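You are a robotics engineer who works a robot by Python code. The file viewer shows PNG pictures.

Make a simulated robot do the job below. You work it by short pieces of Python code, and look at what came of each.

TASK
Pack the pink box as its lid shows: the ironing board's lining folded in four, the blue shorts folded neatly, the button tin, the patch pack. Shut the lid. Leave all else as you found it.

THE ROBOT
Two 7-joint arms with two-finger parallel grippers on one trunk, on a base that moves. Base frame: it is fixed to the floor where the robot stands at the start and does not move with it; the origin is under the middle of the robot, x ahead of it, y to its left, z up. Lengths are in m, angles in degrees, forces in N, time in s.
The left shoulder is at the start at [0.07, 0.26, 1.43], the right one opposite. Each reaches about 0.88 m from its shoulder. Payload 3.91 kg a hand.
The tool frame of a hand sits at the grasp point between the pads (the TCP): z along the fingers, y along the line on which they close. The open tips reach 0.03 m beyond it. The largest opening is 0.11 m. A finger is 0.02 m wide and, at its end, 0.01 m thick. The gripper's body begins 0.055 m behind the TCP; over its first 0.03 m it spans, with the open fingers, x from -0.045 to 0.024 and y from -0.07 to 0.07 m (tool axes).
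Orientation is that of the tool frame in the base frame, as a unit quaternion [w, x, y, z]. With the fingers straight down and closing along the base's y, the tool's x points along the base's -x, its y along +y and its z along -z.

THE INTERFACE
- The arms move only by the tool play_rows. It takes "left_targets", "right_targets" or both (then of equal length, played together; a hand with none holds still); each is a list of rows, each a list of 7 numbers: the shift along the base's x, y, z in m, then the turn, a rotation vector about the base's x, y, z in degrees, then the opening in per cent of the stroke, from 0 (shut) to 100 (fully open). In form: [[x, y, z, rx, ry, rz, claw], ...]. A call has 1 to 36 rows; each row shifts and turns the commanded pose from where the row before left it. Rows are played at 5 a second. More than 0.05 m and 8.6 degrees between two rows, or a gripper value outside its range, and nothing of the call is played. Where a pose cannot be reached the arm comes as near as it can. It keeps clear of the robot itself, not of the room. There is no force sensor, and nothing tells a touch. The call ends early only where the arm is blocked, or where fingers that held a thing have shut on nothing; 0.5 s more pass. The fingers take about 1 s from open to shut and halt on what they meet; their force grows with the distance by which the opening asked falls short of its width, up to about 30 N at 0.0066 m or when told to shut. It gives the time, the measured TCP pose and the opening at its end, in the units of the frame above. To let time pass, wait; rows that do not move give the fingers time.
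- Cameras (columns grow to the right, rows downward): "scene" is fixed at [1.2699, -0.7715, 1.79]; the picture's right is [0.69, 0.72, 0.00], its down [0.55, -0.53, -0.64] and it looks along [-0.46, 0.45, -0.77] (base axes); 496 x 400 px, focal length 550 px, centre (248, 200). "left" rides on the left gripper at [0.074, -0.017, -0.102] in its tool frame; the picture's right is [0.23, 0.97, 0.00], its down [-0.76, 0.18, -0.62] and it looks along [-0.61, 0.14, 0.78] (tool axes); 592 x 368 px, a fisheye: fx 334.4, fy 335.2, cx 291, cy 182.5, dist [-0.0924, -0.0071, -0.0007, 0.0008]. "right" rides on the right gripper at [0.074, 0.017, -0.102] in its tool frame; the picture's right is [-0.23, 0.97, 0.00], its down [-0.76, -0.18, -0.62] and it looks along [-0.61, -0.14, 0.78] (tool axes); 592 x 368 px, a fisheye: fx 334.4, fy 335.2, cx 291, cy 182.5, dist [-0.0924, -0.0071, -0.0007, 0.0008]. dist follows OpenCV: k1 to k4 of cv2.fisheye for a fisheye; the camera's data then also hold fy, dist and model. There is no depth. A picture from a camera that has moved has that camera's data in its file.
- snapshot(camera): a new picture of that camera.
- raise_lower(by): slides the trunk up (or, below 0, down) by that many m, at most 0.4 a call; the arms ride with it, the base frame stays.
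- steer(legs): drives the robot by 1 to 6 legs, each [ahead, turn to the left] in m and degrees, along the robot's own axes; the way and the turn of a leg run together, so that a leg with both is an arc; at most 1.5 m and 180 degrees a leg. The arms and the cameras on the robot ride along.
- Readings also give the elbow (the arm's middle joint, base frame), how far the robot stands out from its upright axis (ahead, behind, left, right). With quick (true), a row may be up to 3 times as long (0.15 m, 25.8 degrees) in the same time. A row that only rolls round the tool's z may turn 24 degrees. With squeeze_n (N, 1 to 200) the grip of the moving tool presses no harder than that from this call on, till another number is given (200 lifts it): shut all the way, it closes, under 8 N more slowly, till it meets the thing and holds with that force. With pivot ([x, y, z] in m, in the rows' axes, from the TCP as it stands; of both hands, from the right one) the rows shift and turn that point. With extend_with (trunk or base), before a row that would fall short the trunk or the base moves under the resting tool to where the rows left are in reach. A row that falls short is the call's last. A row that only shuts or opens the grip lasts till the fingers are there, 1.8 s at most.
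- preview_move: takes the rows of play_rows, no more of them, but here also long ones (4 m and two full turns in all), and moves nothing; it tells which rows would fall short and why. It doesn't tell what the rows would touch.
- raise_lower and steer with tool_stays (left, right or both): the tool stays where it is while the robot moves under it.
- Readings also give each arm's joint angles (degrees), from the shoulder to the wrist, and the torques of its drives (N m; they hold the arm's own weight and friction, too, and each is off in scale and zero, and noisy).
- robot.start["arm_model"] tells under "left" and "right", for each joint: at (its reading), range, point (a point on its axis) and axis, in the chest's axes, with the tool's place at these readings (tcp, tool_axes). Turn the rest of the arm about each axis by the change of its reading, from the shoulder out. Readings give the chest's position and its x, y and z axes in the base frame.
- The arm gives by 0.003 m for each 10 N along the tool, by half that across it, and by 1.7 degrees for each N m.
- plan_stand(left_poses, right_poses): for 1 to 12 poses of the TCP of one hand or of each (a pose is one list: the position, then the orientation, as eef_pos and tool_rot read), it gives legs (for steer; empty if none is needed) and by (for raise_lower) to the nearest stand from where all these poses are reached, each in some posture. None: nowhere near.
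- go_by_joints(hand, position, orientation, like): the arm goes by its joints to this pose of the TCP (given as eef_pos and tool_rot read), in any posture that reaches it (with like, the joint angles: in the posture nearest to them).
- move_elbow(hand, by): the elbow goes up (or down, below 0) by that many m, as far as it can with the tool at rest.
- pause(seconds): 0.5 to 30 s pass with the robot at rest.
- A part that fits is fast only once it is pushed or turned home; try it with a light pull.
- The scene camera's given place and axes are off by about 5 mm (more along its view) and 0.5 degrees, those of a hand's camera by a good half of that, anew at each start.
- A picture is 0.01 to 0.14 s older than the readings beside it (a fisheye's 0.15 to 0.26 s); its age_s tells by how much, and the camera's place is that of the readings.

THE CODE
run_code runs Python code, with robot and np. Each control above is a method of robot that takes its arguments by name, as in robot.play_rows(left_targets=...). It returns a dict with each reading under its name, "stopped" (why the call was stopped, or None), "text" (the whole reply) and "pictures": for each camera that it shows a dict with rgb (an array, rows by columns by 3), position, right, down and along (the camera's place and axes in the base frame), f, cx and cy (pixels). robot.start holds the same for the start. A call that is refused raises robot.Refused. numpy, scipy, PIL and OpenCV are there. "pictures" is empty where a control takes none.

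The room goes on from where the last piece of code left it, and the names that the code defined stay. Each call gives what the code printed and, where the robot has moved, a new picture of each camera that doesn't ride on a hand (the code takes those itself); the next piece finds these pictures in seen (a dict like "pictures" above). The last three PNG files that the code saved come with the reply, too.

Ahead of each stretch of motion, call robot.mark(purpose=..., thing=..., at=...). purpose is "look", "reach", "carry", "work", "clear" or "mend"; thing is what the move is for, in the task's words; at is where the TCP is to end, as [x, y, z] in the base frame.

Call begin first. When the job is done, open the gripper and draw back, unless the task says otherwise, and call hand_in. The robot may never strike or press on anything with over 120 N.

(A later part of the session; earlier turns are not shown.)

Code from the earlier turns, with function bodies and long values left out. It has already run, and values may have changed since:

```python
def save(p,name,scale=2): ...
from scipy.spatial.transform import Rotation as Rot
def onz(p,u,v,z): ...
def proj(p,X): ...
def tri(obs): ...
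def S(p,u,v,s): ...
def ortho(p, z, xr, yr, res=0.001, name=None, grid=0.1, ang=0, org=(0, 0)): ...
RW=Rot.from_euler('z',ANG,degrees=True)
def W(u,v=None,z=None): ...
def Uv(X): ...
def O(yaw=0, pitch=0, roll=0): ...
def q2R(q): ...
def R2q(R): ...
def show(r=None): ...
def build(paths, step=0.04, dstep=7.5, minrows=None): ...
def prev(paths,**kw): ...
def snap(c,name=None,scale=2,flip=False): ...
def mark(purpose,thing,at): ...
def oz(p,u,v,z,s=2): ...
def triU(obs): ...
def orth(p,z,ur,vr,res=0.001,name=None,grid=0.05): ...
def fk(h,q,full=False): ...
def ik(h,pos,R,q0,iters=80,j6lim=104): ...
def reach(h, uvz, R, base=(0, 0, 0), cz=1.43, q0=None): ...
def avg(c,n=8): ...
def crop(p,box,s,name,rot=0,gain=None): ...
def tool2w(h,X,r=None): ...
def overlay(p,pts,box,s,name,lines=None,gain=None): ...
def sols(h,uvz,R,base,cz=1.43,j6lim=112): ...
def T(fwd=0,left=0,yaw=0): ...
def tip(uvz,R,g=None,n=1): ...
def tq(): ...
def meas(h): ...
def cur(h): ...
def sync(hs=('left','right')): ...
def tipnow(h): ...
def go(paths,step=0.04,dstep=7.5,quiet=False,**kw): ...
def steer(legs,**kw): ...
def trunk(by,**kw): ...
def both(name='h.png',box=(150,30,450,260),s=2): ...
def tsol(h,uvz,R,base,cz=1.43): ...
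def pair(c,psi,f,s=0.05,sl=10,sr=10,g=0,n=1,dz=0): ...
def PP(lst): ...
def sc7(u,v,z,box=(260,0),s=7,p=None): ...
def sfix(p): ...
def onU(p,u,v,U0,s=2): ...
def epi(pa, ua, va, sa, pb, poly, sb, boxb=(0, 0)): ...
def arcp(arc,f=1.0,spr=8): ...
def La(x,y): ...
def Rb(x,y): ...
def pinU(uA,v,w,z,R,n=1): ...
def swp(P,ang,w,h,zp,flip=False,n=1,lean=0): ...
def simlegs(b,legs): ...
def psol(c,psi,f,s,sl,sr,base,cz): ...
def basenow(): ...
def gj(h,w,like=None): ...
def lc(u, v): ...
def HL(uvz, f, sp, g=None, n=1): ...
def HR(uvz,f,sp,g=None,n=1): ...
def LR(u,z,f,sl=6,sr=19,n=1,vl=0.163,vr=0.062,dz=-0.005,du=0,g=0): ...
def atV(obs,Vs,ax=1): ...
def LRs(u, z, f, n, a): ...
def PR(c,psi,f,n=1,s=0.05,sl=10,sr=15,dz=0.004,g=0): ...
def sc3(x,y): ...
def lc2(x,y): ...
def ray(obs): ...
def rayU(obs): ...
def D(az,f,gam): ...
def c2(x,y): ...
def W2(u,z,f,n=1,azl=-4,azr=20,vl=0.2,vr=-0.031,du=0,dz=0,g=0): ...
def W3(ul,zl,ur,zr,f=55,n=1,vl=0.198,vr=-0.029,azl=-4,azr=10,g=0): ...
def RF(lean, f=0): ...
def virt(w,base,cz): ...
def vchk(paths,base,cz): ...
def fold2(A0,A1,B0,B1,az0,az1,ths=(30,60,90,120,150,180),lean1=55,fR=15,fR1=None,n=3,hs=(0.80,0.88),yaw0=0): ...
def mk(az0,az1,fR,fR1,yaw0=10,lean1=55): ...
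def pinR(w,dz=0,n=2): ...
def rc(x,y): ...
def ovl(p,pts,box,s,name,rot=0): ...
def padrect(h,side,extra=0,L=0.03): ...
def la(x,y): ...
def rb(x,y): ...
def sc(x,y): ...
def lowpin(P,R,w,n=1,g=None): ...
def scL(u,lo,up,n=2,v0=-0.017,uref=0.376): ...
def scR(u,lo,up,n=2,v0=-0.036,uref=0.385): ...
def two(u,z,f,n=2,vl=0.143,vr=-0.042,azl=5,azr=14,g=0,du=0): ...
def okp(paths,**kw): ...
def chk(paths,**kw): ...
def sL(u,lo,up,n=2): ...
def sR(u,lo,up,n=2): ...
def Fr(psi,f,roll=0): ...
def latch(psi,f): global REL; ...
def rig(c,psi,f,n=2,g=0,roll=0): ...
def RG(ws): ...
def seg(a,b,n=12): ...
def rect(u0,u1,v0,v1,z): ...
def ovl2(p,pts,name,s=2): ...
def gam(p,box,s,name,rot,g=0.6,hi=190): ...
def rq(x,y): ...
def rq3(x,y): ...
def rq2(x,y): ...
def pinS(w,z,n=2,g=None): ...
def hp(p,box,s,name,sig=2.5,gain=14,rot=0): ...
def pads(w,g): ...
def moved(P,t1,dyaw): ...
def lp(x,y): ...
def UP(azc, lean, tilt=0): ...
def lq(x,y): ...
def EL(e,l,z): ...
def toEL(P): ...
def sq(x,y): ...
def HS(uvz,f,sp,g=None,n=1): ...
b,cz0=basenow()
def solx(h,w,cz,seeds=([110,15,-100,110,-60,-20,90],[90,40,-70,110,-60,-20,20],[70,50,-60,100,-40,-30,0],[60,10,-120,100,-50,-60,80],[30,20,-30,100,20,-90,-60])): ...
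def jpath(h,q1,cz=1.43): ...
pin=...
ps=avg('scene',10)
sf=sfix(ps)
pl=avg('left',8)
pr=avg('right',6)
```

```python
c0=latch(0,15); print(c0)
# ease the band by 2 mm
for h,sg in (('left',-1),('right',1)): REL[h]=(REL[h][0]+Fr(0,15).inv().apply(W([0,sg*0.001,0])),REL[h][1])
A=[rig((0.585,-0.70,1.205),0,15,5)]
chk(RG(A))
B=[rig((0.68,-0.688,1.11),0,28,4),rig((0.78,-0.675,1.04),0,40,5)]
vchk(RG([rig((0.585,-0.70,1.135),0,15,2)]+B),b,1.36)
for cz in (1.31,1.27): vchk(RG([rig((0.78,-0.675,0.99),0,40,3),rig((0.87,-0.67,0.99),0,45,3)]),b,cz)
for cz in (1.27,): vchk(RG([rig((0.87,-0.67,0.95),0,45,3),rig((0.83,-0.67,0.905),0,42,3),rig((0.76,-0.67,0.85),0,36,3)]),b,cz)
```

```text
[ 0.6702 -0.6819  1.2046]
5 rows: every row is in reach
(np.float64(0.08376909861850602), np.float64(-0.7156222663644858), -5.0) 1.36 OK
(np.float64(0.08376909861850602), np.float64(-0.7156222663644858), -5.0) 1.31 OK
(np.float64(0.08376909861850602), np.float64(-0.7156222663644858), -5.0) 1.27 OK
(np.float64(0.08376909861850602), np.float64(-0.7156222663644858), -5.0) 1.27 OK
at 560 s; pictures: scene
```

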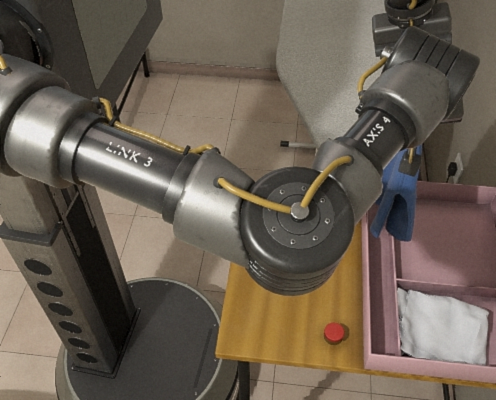

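```python
mark('work','blue shorts',(0.78,-0.675,1.04))
go(RG(A),quiet=True); trunk(-0.07)
p=RG(B)
if chk(p): go(p)
def look3(box=(300,100,496,330),s=4):
    global ps,sf,pl,pr
    ps=avg('scene',6); sf=sfix(ps); pl=avg('left',6); pr=avg('right',6)
    gam(ps,box,s,'s.png',0,0.75,220); gam(pr,(0,0,592,300),2,'r.png',180,0.8,230); gam(pl,(0,0,592,300),2,'l.png',180,0.7,220)
look3()
```

```text
t 563.3 stopped None base [ 0.0838 -0.7156] -5.0 chest z 1.3592
  left UVz [ 0.5769 -0.665   1.171 ] ypr [-90.1   0.   15.5] w 0.0056 j [117.7, 10.7, -113.1, 117.6, -67.3, 1.7, 109.3] elb [ 0.5177 -0.4504  1.524 ]
  right UVz [ 0.5792 -0.7527  1.1511] ypr [101.5  36.4 -18.8] w 0.0081 j [77.7, 23.5, -71.7, 111.5, -65.9, -11.1, 70.6] elb [ 0.471  -1.1359  1.293 ]
9 rows: every row is in reach
t 565.7 stopped None base [ 0.0838 -0.7156] -5.0 chest z 1.359
  left UVz [ 0.7571 -0.6389  1.0674] ypr [-90.4   0.2  40.2] w 0.0056 j [99.9, 12.0, -123.9, 91.6, -53.0, -31.2, 82.8] elb [ 0.5518 -0.4422  1.406 ]
  right UVz [ 0.7685 -0.7284  1.0518] ypr [116.5  28.4 -46.6] w 0.0067 j [68.2, 13.0, -78.5, 70.7, -33.8, -12.7, 18.5] elb [ 0.4753 -1.068   1.225 ]
  tips [ 0.7765 -0.6391  1.0445] [ 0.7836 -0.7099  1.0337] meas-cmd [array([ 0.1,  0.9, -1. ]), array([ 0.2,  0.2, -0.7])]
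at 566 s; pictures: scene, s.png, r.png, l.png
```

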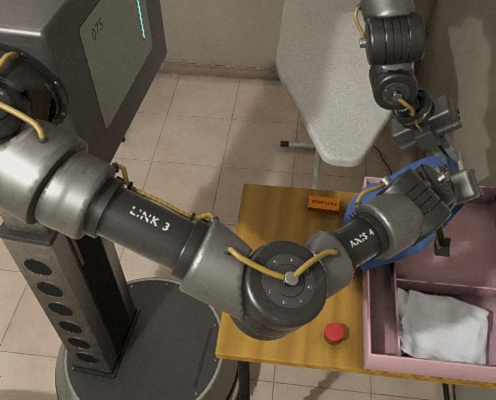

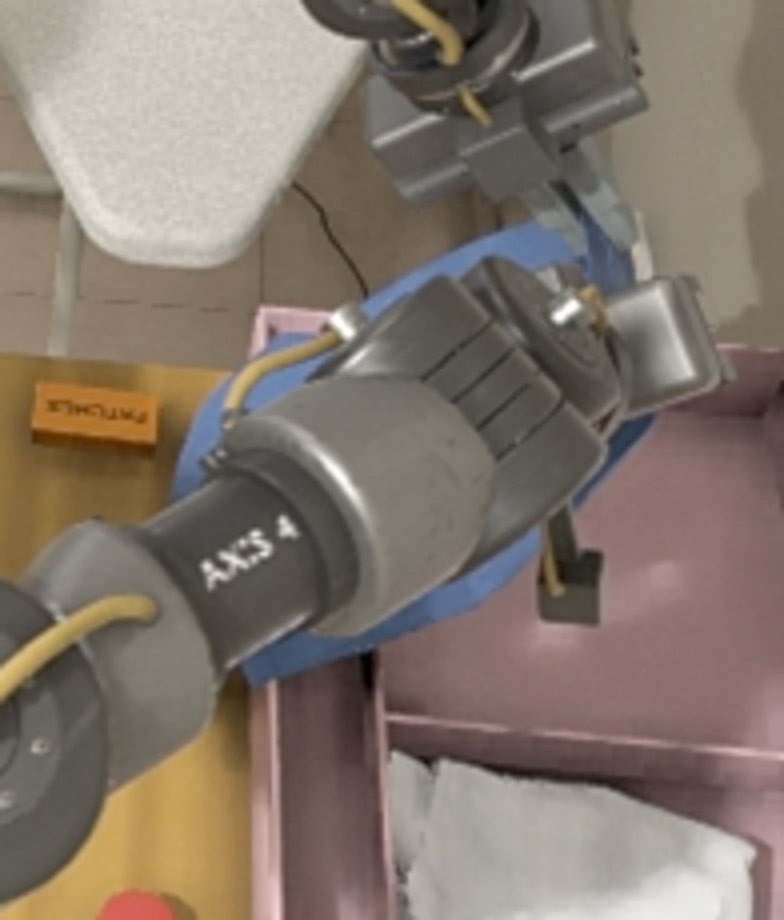

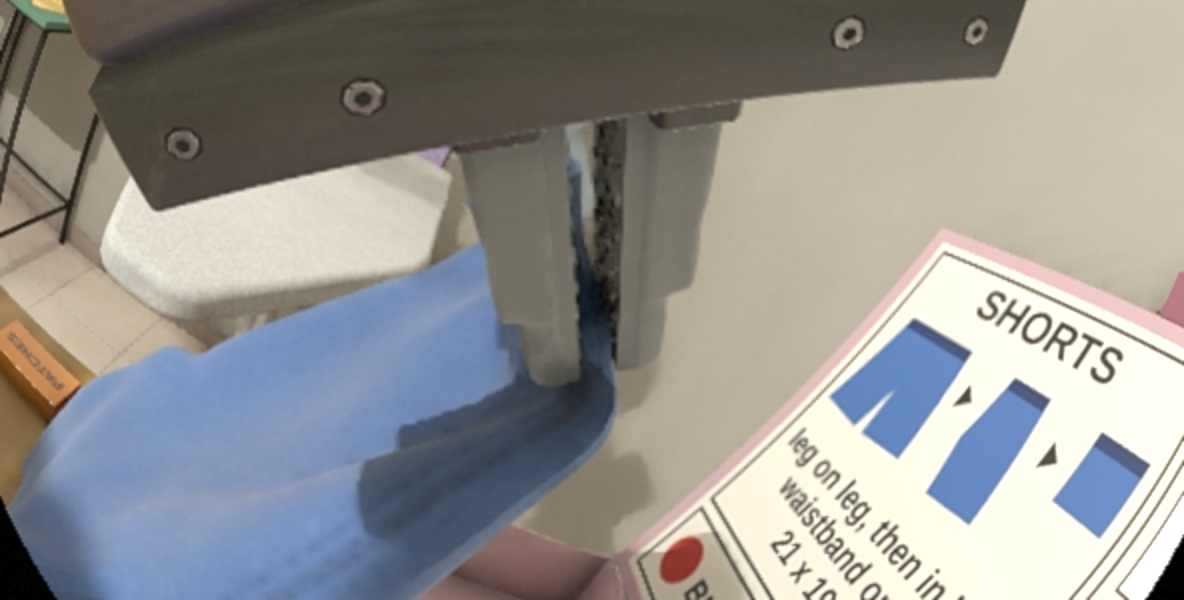

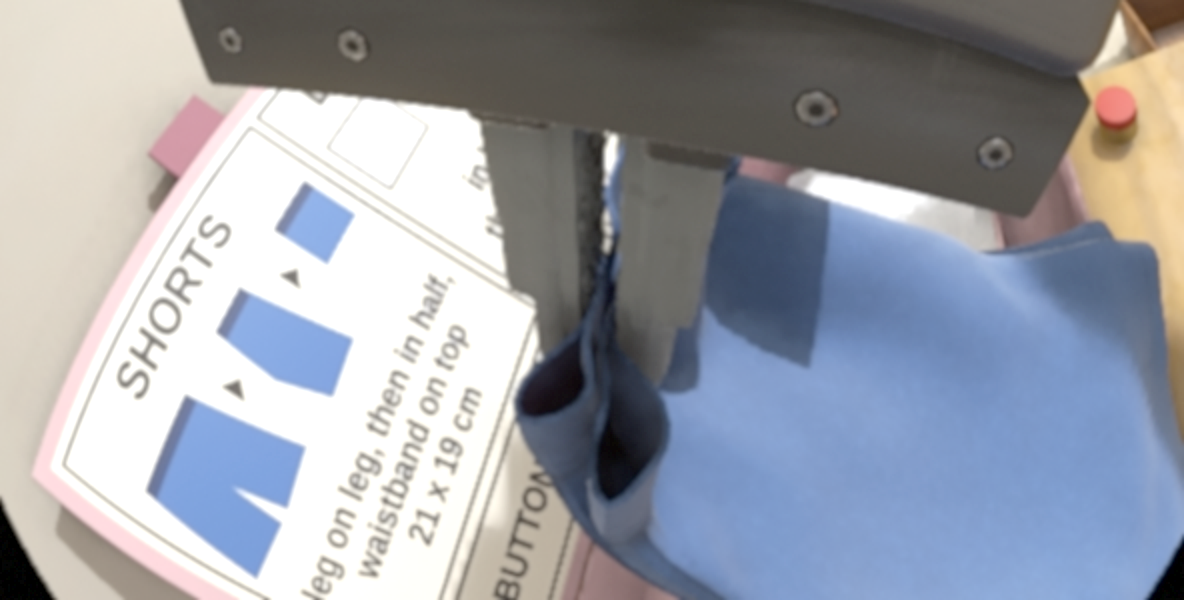

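```python
for k,(x,y) in dict(far_in=(1100,222),near_in=(1155,243),crotch=(985,252)).items():
    print(k,[np.round(oz(pl,1184-x,600-y,zz),3).tolist() for zz in (0.86,0.875)])
p=RG([rig((0.87,-0.672,1.04),0,48,5)])
if chk(p):
    go(p); look3()
```

```text
far_in [[0.639, -0.776, 0.86], [0.641, -0.764, 0.875]]
near_in [[0.609, -0.751, 0.86], [0.613, -0.741, 0.875]]
crotch [[0.711, -0.782, 0.86], [0.709, -0.77, 0.875]]
5 rows: every row is in reach
t 567.5 stopped None base [ 0.0838 -0.7156] -5.0 chest z 1.3617
  left UVz [ 0.8427 -0.6364  1.0647] ypr [-90.2   0.2  48.3] w 0.0056 j [94.0, 10.8, -123.3, 73.2, -41.3, -32.3, 66.1] elb [ 0.554  -0.4505  1.371 ]
  right UVz [ 0.8566 -0.7262  1.0505] ypr [120.3  24.6 -54.6] w 0.0067 j [71.0, 0.4, -81.4, 38.1, -25.2, 4.3, 5.0] elb [ 0.4908 -0.9849  1.243 ]
  tips [ 0.8651 -0.6366  1.0447] [ 0.8741 -0.7076  1.0347] meas-cmd [array([-0.6,  0.4, -0.2]), array([-0. , -0.6, -0.2])]
at 568 s; pictures: scene, s.png, r.png, l.png
```

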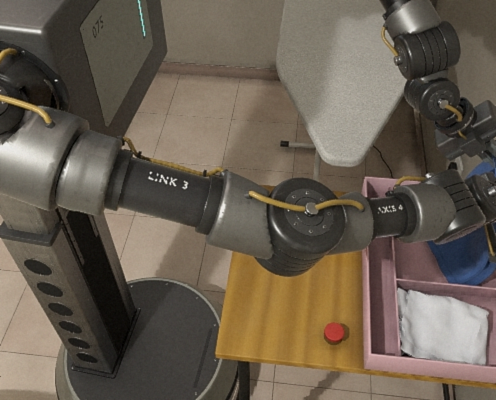

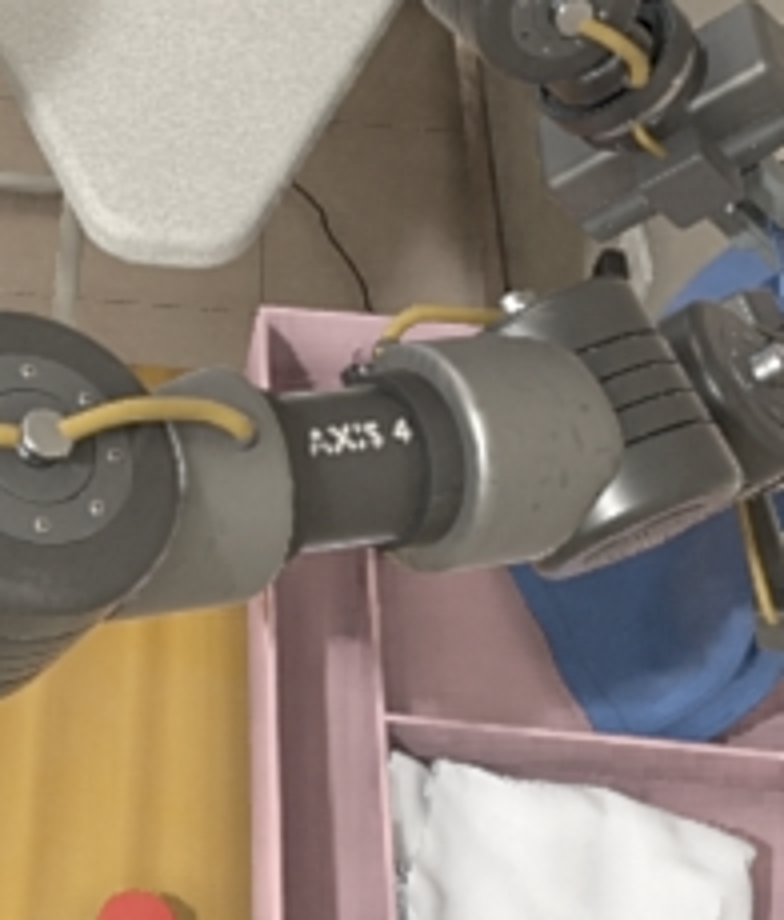

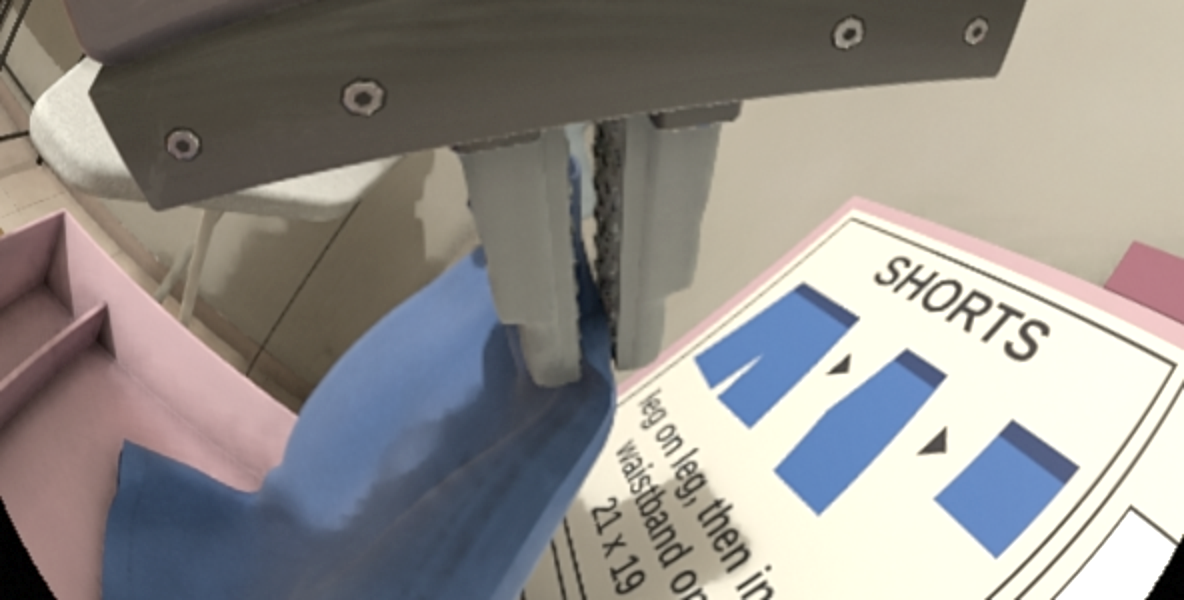

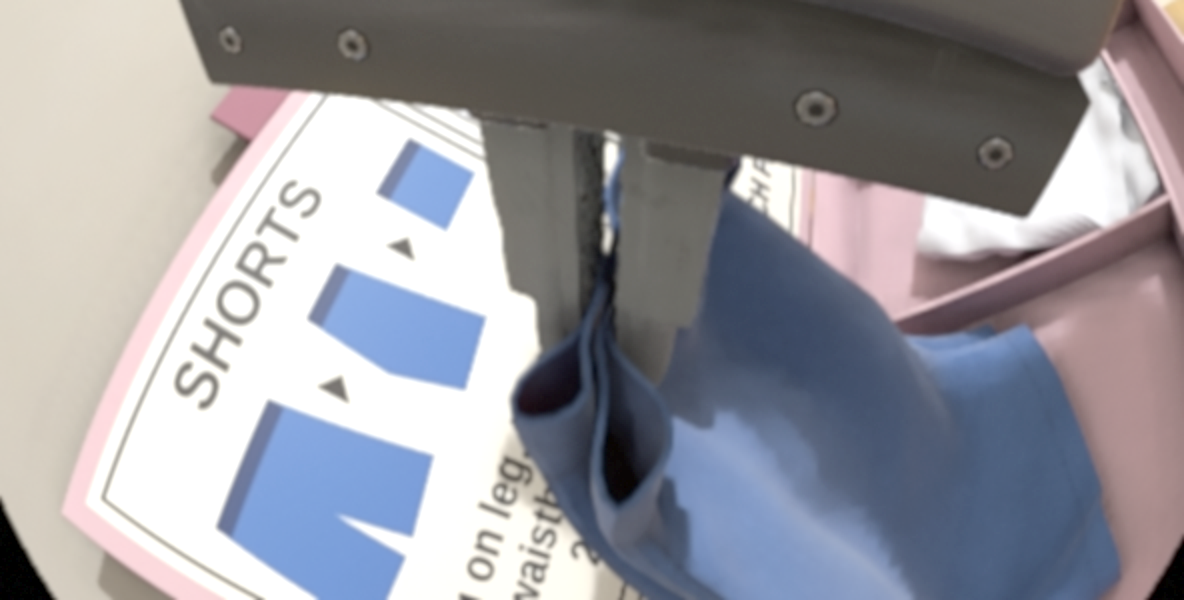

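```python
def fl(x,y): return (1184-x,600-y)
def hems(pts,p,z=0.802):
    for k,v in pts.items(): print(k,np.round(oz(p,*fl(*v),z),3))
hems(dict(far_in=(990,326),near_in=(1028,326),mid=(1085,450),out=(1120,580)),pl)
hems(dict(out=(125,440),m=(103,590),div=(105,303),divb=(115,357)),pr)
print(triU([S(pl,*fl(912,338),2),S(sf,300+755/4,100+680/4,1)]))
print([np.round(oz(sf,2*(300+x/4),2*(100+y/4),0.802),3) for x,y in ((510,570),(590,725))])
```

```text
far_in [ 0.845 -0.766  0.802]
near_in [ 0.82  -0.757  0.802]
mid [ 0.791 -0.673  0.802]
out [ 0.768 -0.596  0.802]
out [ 0.761 -0.583  0.802]
m [ 0.792 -0.688  0.802]
div [ 0.686 -0.489  0.802]
divb [ 0.721 -0.527  0.802]
(array([ 0.8828, -0.7494,  0.8445]), [0.0028, 0.0028])
[array([ 0.782, -0.66 ,  0.802]), array([ 0.814, -0.756,  0.802])]
at 568 s; pictures: none, as the robot has not moved
```

```python
def rig2(c,psi,f,ru=0,n=2,g=0):
    F=RW*Rot.from_euler('x',ru,degrees=True)*RW.inv()*Fr(psi,f)
    return [tip(Uv(W(c)+F.apply(REL[h][0])),F*REL[h][1],g,n) for h in('left','right')]
p=RG([rig2((0.815,-0.650,1.03),0,42,8,6)])
print([np.round(w[0][0]+0.03*Uv(w[0][1].apply([0,0,1])),3) for w in p.values()])
if chk(p):
    go(p); look3()
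```

```text
[array([ 0.811, -0.616,  1.04 ]), array([ 0.819, -0.684,  1.02 ])]
6 rows: every row is in reach
t 570.6 stopped None base [ 0.0838 -0.7156] -5.0 chest z 1.3588
  left UVz [ 0.7901 -0.6185  1.0615] ypr [-90.3  -7.6  42.3] w 0.0056 j [96.9, 10.8, -122.8, 82.6, -56.1, -32.2, 73.7] elb [ 0.5533 -0.4513  1.387 ]
  right UVz [ 0.8027 -0.7054  1.0346] ypr [119.7  34.2 -53.2] w 0.0067 j [65.5, 6.8, -78.3, 55.6, -24.5, -1.8, 12.8] elb [ 0.4756 -1.0268  1.207 ]
  tips [ 0.8103 -0.6156  1.0395] [ 0.8185 -0.6847  1.0197] meas-cmd [array([-0.9,  0.5, -0.7]), array([-0.2, -0.7,  0.1])]
at 571 s; pictures: scene, s.png, r.png, l.png
```

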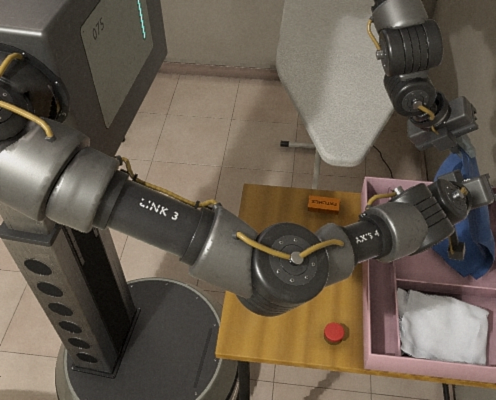

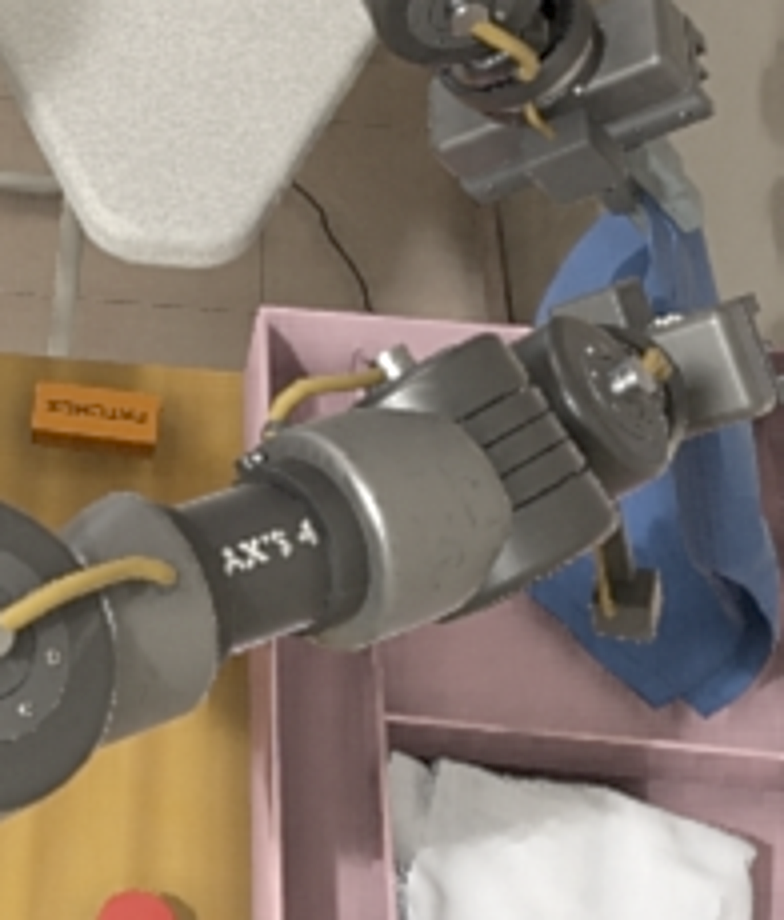

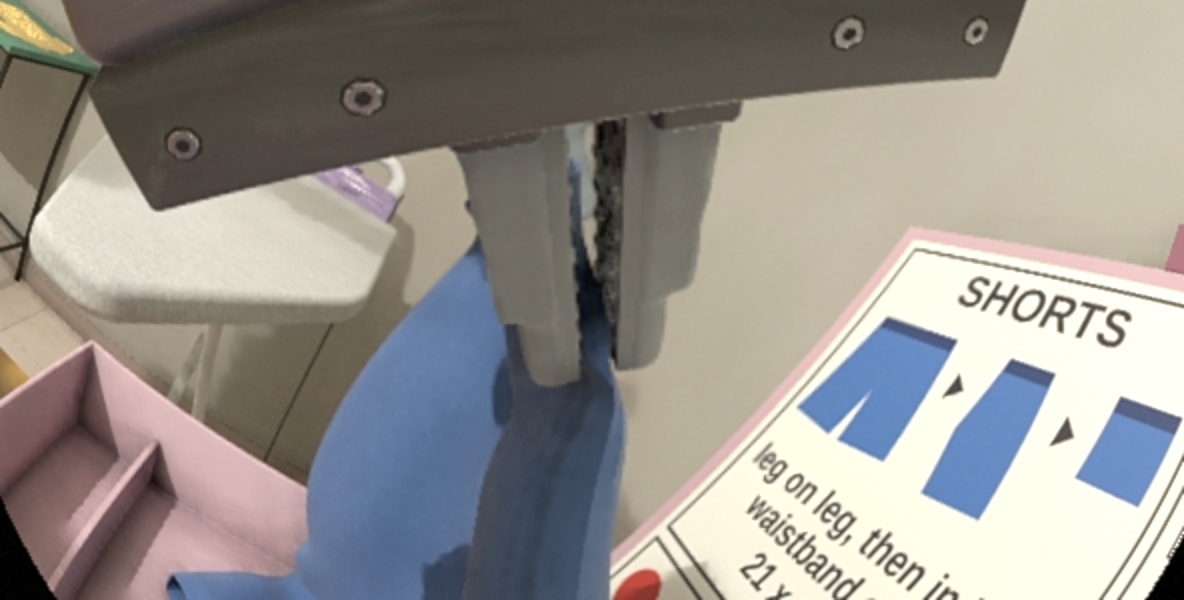

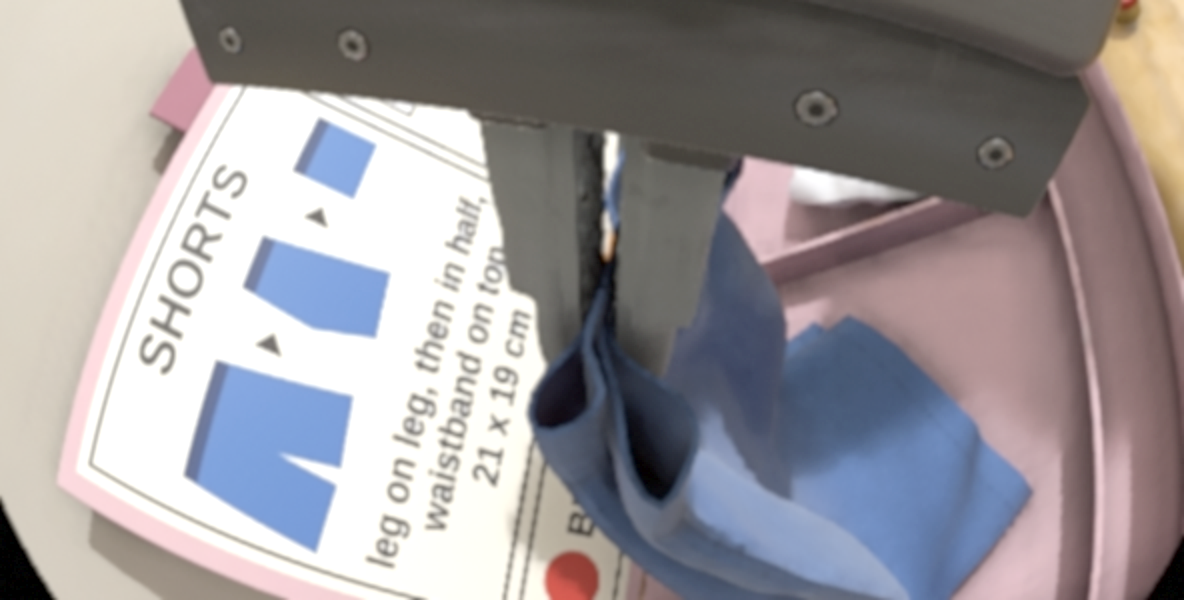

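```python
hems(dict(far_in=(815,324),near_in=(850,316),mid=(975,430),out=(1031,491),side=(950,598)),pl)
hems(dict(out=(170,578),side=(295,575)),pr,0.81)
print([np.round(oz(sf,2*(300+x/4),2*(100+y/4),0.802),3) for x,y in ((530,592),(655,708),(705,717))])
print('crotch',atV(S(sf,300+775/4,100+650/4,1),[-0.75,-0.73,-0.71],1))
print(triU([S(pl,*fl(905,595),2),S(pr,*fl(307,540),2)]))
```

```text
far_in [ 0.875 -0.736  0.802]
near_in [ 0.851 -0.735  0.802]
mid [ 0.776 -0.647  0.802]
out [ 0.744 -0.606  0.802]
side [ 0.788 -0.557  0.802]
out [ 0.74  -0.602  0.81 ]
side [ 0.8   -0.541  0.81 ]
[array([ 0.791, -0.674,  0.802]), array([ 0.849, -0.742,  0.802]), array([ 0.874, -0.745,  0.802])]
crotch [[0.886, -0.75, 0.874], [0.898, -0.73, 0.846], [0.911, -0.71, 0.818]]
(array([ 0.7965, -0.5611,  0.8517]), [0.0015, 0.0015])
at 571 s; pictures: none, as the robot has not moved
```

```python
A2=[rig2((0.80,-0.66,1.12),0,32,5,3),rig2((0.72,-0.675,1.18),0,22,3,3),rig2((0.59,-0.695,1.19),0,15,3,6)]
B2=[rig2((0.68,-0.685,1.09),0,28,3,4),rig2((0.76,-0.675,1.02),0,40,3,4)]
C2=[rig2((0.82,-0.67,0.968),-2,46,3,3),rig2((0.882,-0.667,0.96),-4,50,3,5)]
ok=chk(RG(A2)) and vchk(RG([rig2((0.59,-0.695,1.13),0,15,3,6)]+B2),b,1.30) and vchk(RG([rig2((0.76,-0.675,0.98),0,40,3,4)]+C2),b,1.26)
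if ok:
    mark('mend','blue shorts',(0.882,-0.667,0.96))
    go(RG(A2),quiet=True); trunk(-0.06); go(RG(B2),quiet=True); trunk(-0.04)
    if chk(RG(C2)): go(RG(C2))
    look3()
```

```text
12 rows: every row is in reach
(np.float64(0.08376909861850602), np.float64(-0.7156222663644858), -5.0) 1.3 OK
(np.float64(0.08376909861850602), np.float64(-0.7156222663644858), -5.0) 1.26 OK
t 575.4 stopped None base [ 0.0838 -0.7156] -5.0 chest z 1.2995
  left UVz [ 0.5796 -0.662   1.168 ] ypr [-90.3  -2.9  15.5] w 0.0056 j [124.3, 10.4, -110.6, 115.1, -70.9, 10.7, 106.4] elb [ 0.4958 -0.4517  1.503 ]
  right UVz [ 0.584  -0.7497  1.1448] ypr [101.7  39.5 -19.6] w 0.0067 j [79.2, 22.5, -63.7, 111.2, -71.1, -7.4, 73.6] elb [ 0.4749 -1.1313  1.246 ]
t 579.4 stopped None base [ 0.0838 -0.7156] -5.0 chest z 1.2604
  left UVz [ 0.7385 -0.6409  1.0095] ypr [-90.2  -2.9  40.2] w 0.0056 j [107.1, 8.8, -126.6, 96.9, -58.1, -27.1, 90.7] elb [ 0.5436 -0.4614  1.354 ]
  right UVz [ 0.7485 -0.729   0.9894] ypr [117.3  30.6 -48.5] w 0.0067 j [67.0, 15.8, -72.4, 79.2, -37.7, -17.0, 20.8] elb [ 0.4684 -1.0857  1.123 ]
8 rows: every row is in reach
t 581.7 stopped None base [ 0.0838 -0.7156] -5.0 chest z 1.2599
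  left UVz [ 0.8569 -0.6317  0.9847] ypr [-94.   -3.   50.4] w 0.0056 j [95.0, 12.4, -122.2, 72.9, -39.5, -32.4, 58.1] elb [ 0.5544 -0.4405  1.277 ]
  right UVz [ 0.8647 -0.7206  0.9663] ypr [117.8  26.3 -58.2] w 0.0067 j [69.3, 0.7, -75.8, 40.8, -23.0, -1.2, 3.7] elb [ 0.4882 -0.9866  1.133 ]
  tips [ 0.88   -0.6323  0.9656] [ 0.884  -0.7026  0.9521] meas-cmd [array([-0.1, -0.4, -1.2]), array([ 0.1, -0.7, -1.2])]
at 582 s; pictures: scene, s.png, r.png, l.png
```

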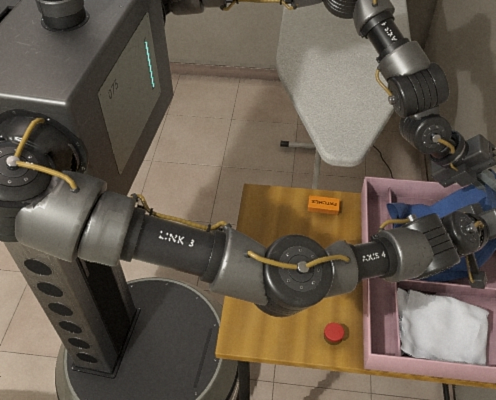

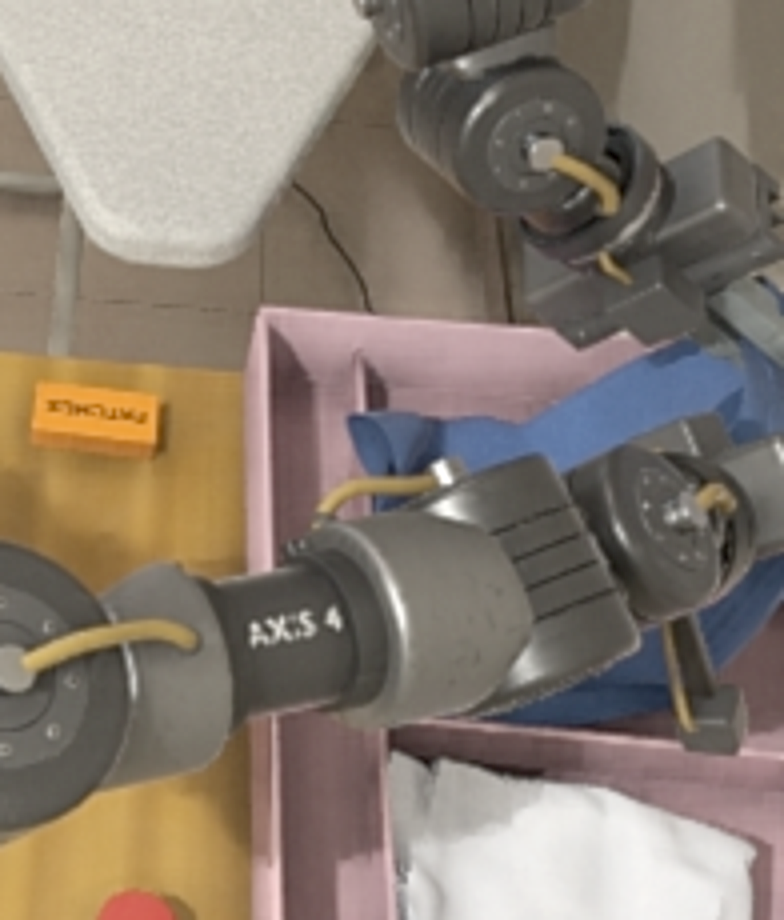

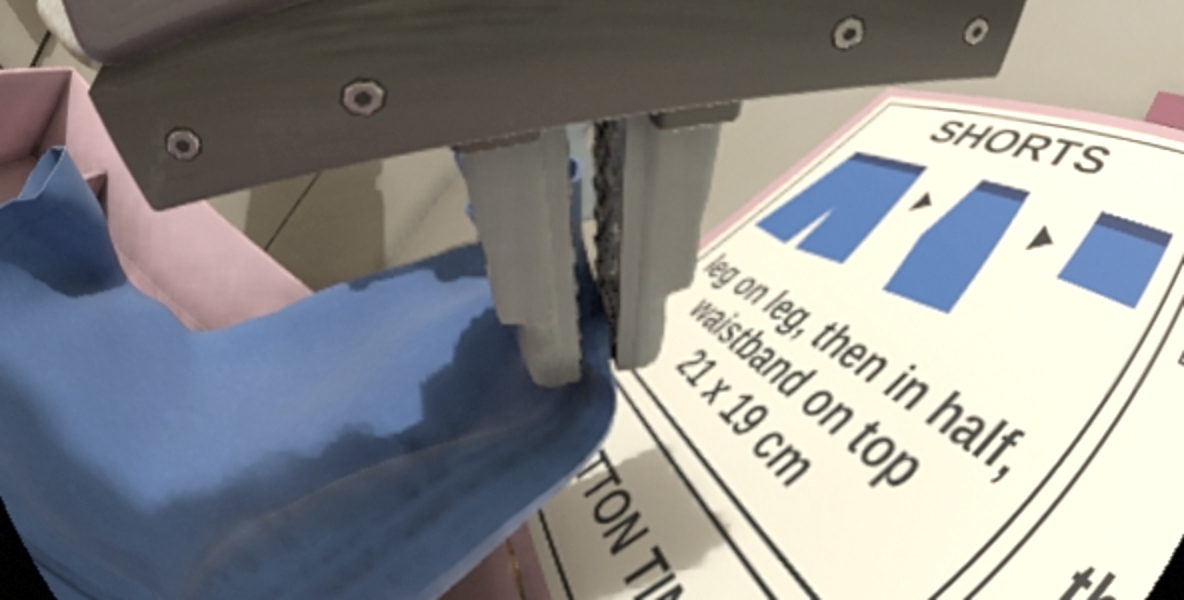

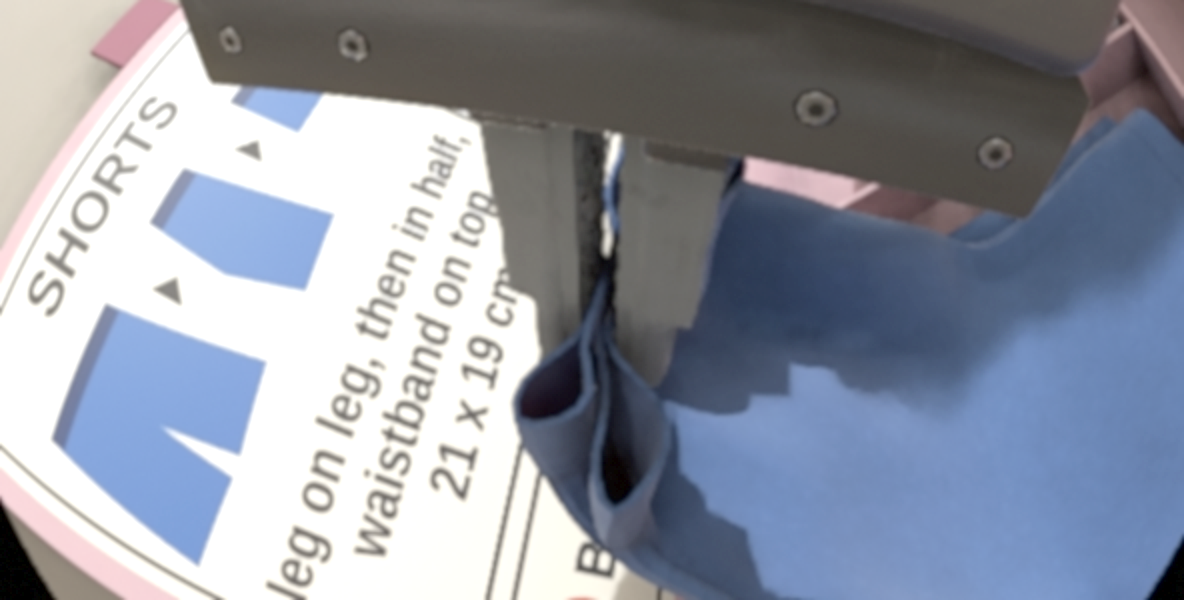

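```python
hems(dict(far_in=(1105,118),near_in=(1143,109),crotch=(965,245)),pl)
print('outer corner',triU([S(pr,*fl(58,147),2),S(sf,300+348/4,100+415/4,1)]))
print('kink',triU([S(pr,*fl(128,285),2),S(sf,300+445/4,100+420/4,1)]), triU([S(pr,*fl(200,331),2),S(sf,300+525/4,100+427/4,1)]))
print([np.round(oz(sf,2*(300+x/4),2*(100+y/4),0.802),3) for x,y in ((482,720),(660,718))])
gam(pr,(470,110,592,260),7,'r.png',180,0.8,230); gam(ps,(375,190,440,240),12,'s.png',0,0.75,220)
```

```text
far_in [ 0.746 -0.763  0.802]
near_in [ 0.723 -0.755  0.802]
crotch [ 0.841 -0.741  0.802]
outer corner (array([ 0.6913, -0.5922,  0.8461]), [0.0037, 0.0037])
kink (array([ 0.7539, -0.5601,  0.8078]), [0.0007, 0.0007]) (array([ 0.7977, -0.5685,  0.8193]), [0.0029, 0.0029])
[array([ 0.758, -0.76 ,  0.802]), array([ 0.851, -0.748,  0.802])]
at 582 s; pictures: r.png, s.png
```

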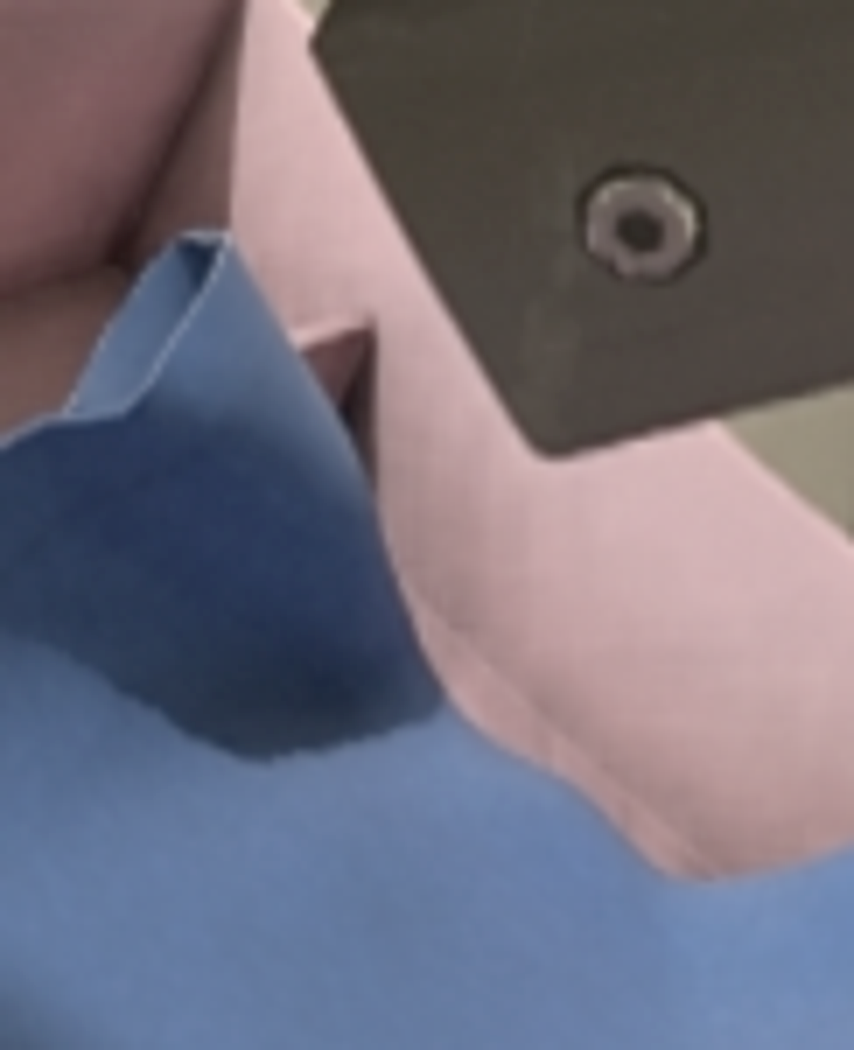

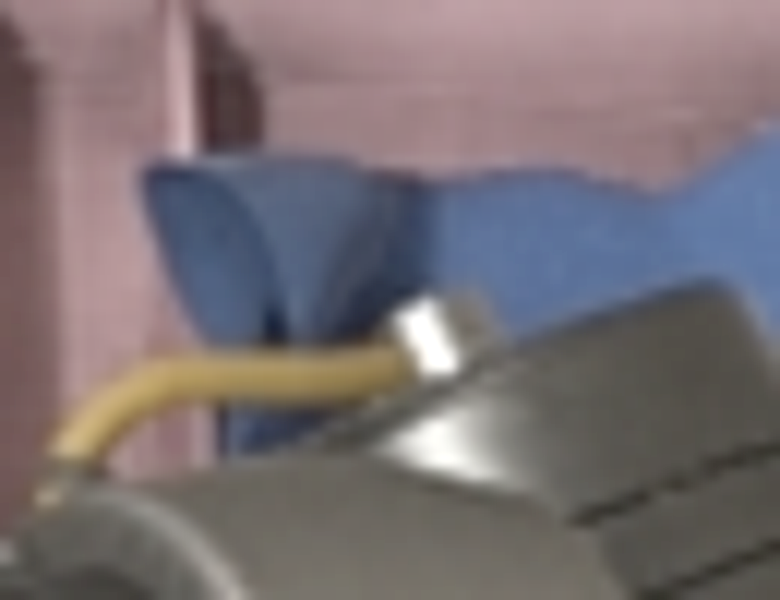

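```python
p=RG([rig2((0.89,-0.664,0.988),-11,52,11,6)])
print([np.round(w[0][0]+0.03*Uv(w[0][1].apply([0,0,1])),3) for w in p.values()])
mark('work','blue shorts',(0.89,-0.664,0.988))
if chk(p):
    go(p); look3()
```

```text
[array([ 0.892, -0.63 ,  0.999]), array([ 0.888, -0.698,  0.977])]
6 rows: every row is in reach
t 584.3 stopped None base [ 0.0838 -0.7156] -5.0 chest z 1.2599
  left UVz [ 0.869  -0.6296  1.0168] ypr [-101.2  -10.7   50.7] w 0.0056 j [99.1, 12.2, -124.5, 72.8, -38.6, -29.1, 48.8] elb [ 0.5516 -0.4408  1.302 ]
  right UVz [ 0.8656 -0.7149  0.9875] ypr [113.   32.8 -62.7] w 0.0067 j [65.9, 2.7, -71.2, 49.2, -17.1, -9.2, 7.9] elb [ 0.4803 -1.0008  1.114 ]
  tips [ 0.8925 -0.6307  0.9981] [ 0.8873 -0.6977  0.9759] meas-cmd [array([ 0.1, -0.5, -1.4]), array([-0.3, -0.1, -0.6])]
at 584 s; pictures: scene, s.png, r.png, l.png
```

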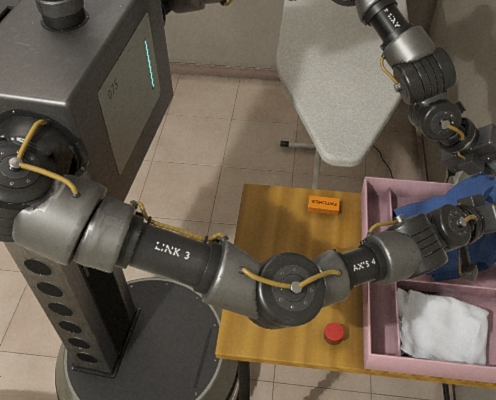

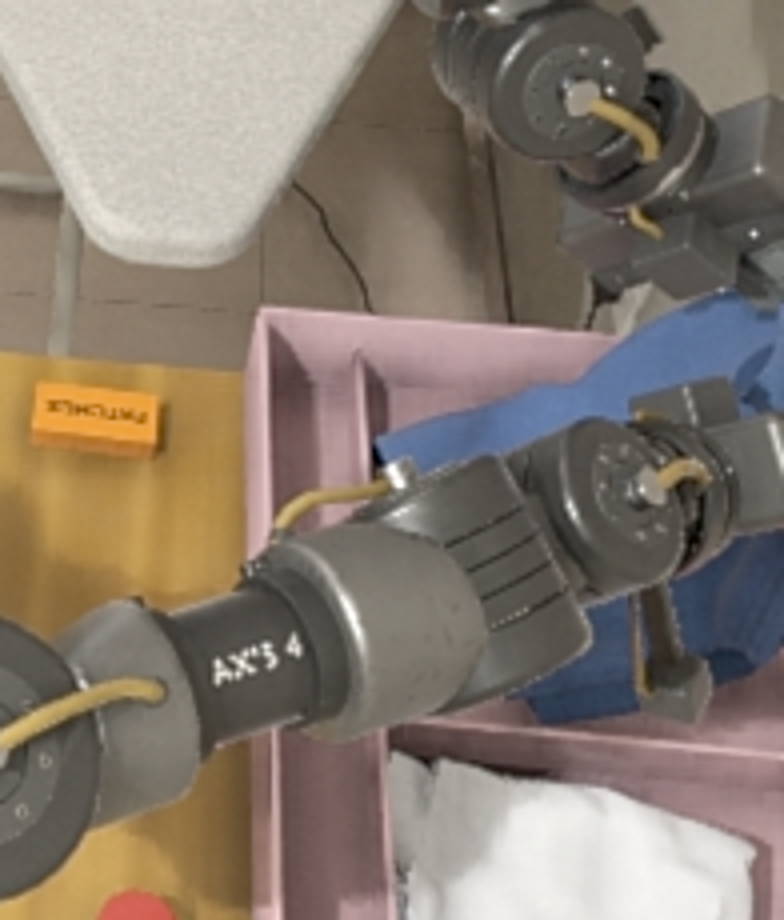

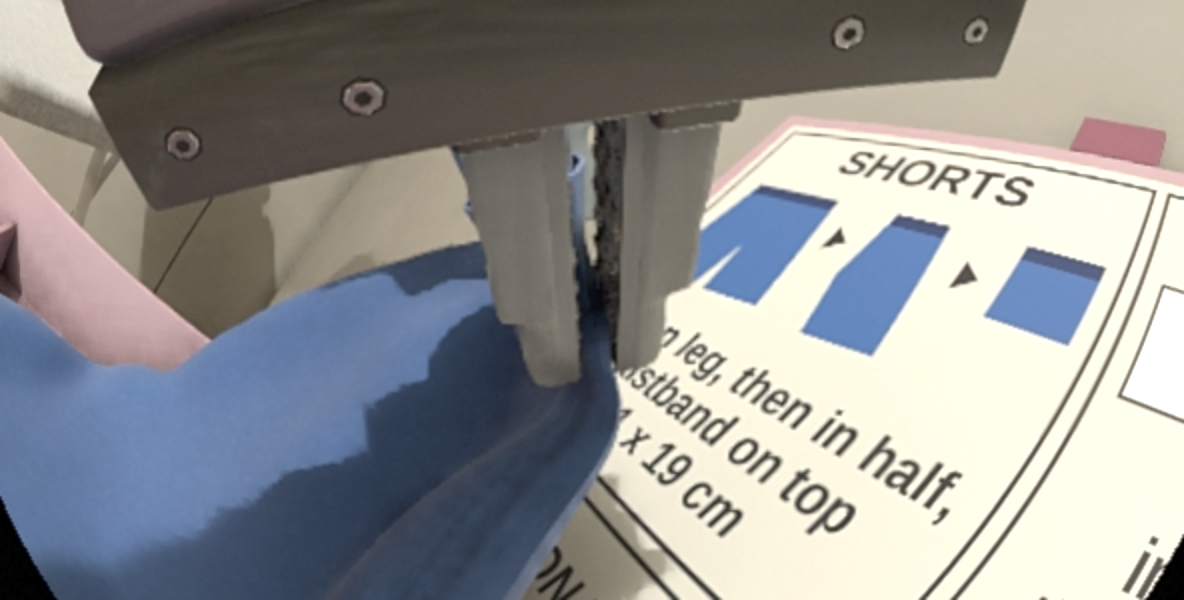

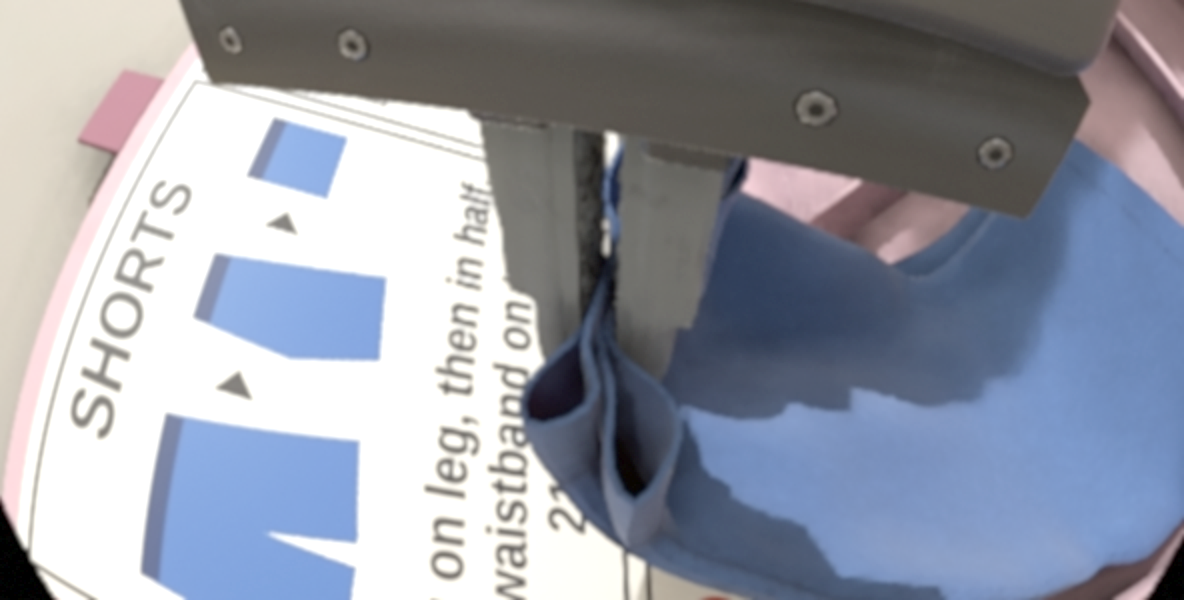

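```python
ps=avg('scene',20); sf=sfix(ps)
gam(ps,(375,185,455,235),12,'s.png',0,0.75,220)
print([np.round(oz(sf,2*(300+x/4),2*(100+y/4),zz),3) for x,y,zz in ((375,437,0.805),(375,437,0.83),(540,722,0.802),(520,695,0.802))])
hems(dict(near_in=(1075,143),m=(1180,220),crotch=(900,268)),pl)
```

```text
[array([ 0.713, -0.575,  0.805]), array([ 0.706, -0.596,  0.83 ]), array([ 0.788, -0.758,  0.802]), array([ 0.779, -0.742,  0.802])]
near_in [ 0.769 -0.732  0.802]
m [ 0.738 -0.661  0.802]
crotch [ 0.888 -0.735  0.802]
at 584 s; pictures: s.png
```

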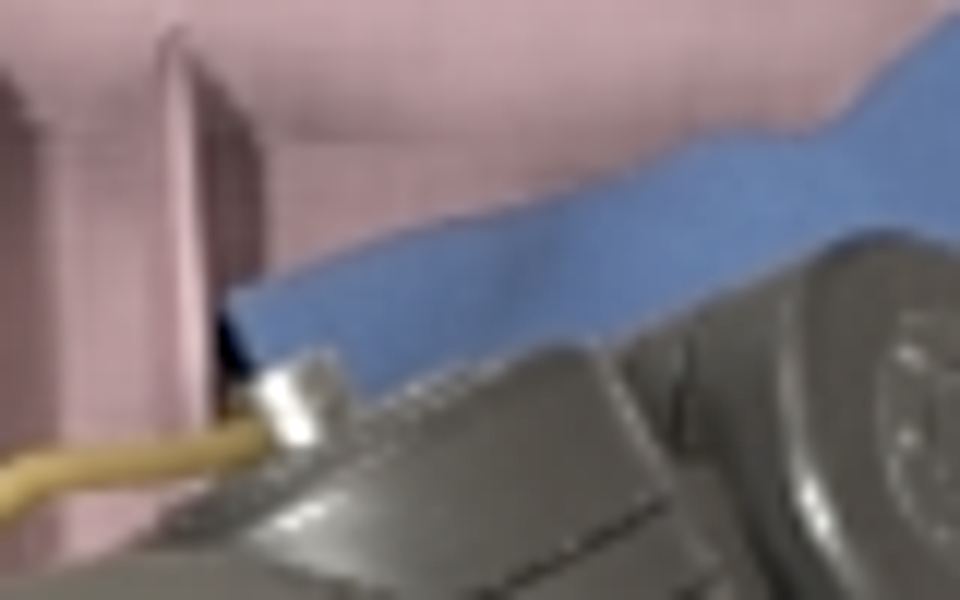

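```python
p=RG([rig2((0.868,-0.667,0.938),-3,48,6,4),rig2((0.828,-0.67,0.888),4,42,3,4),rig2((0.785,-0.672,0.855),8,38,0,4)])
mark('work','blue shorts',(0.785,-0.672,0.855))
if chk(p):
    go(p); look3((320,170,496,330),5)
```

```text
12 rows: every row is in reach
t 587.2 stopped None base [ 0.0838 -0.7156] -5.0 chest z 1.2596
  left UVz [ 0.7589 -0.6402  0.8832] ypr [-82.2  -0.1  38.8] w 0.0056 j [84.6, 10.2, -114.7, 78.2, -57.4, -38.4, 79.5] elb [ 0.5517 -0.4564  1.211 ]
  right UVz [ 0.7802 -0.7268  0.867 ] ypr [124.   29.4 -44.8] w 0.0067 j [64.1, 4.4, -79.2, 44.7, -33.4, 6.6, 1.3] elb [ 0.4726 -1.0101  1.099 ]
  tips [ 0.7775 -0.6376  0.8598] [ 0.7919 -0.7063  0.8485] meas-cmd [array([ 0.6,  0. , -1. ]), array([-1. , -0.2, -0.9])]
at 587 s; pictures: scene, s.png, r.png, l.png
```

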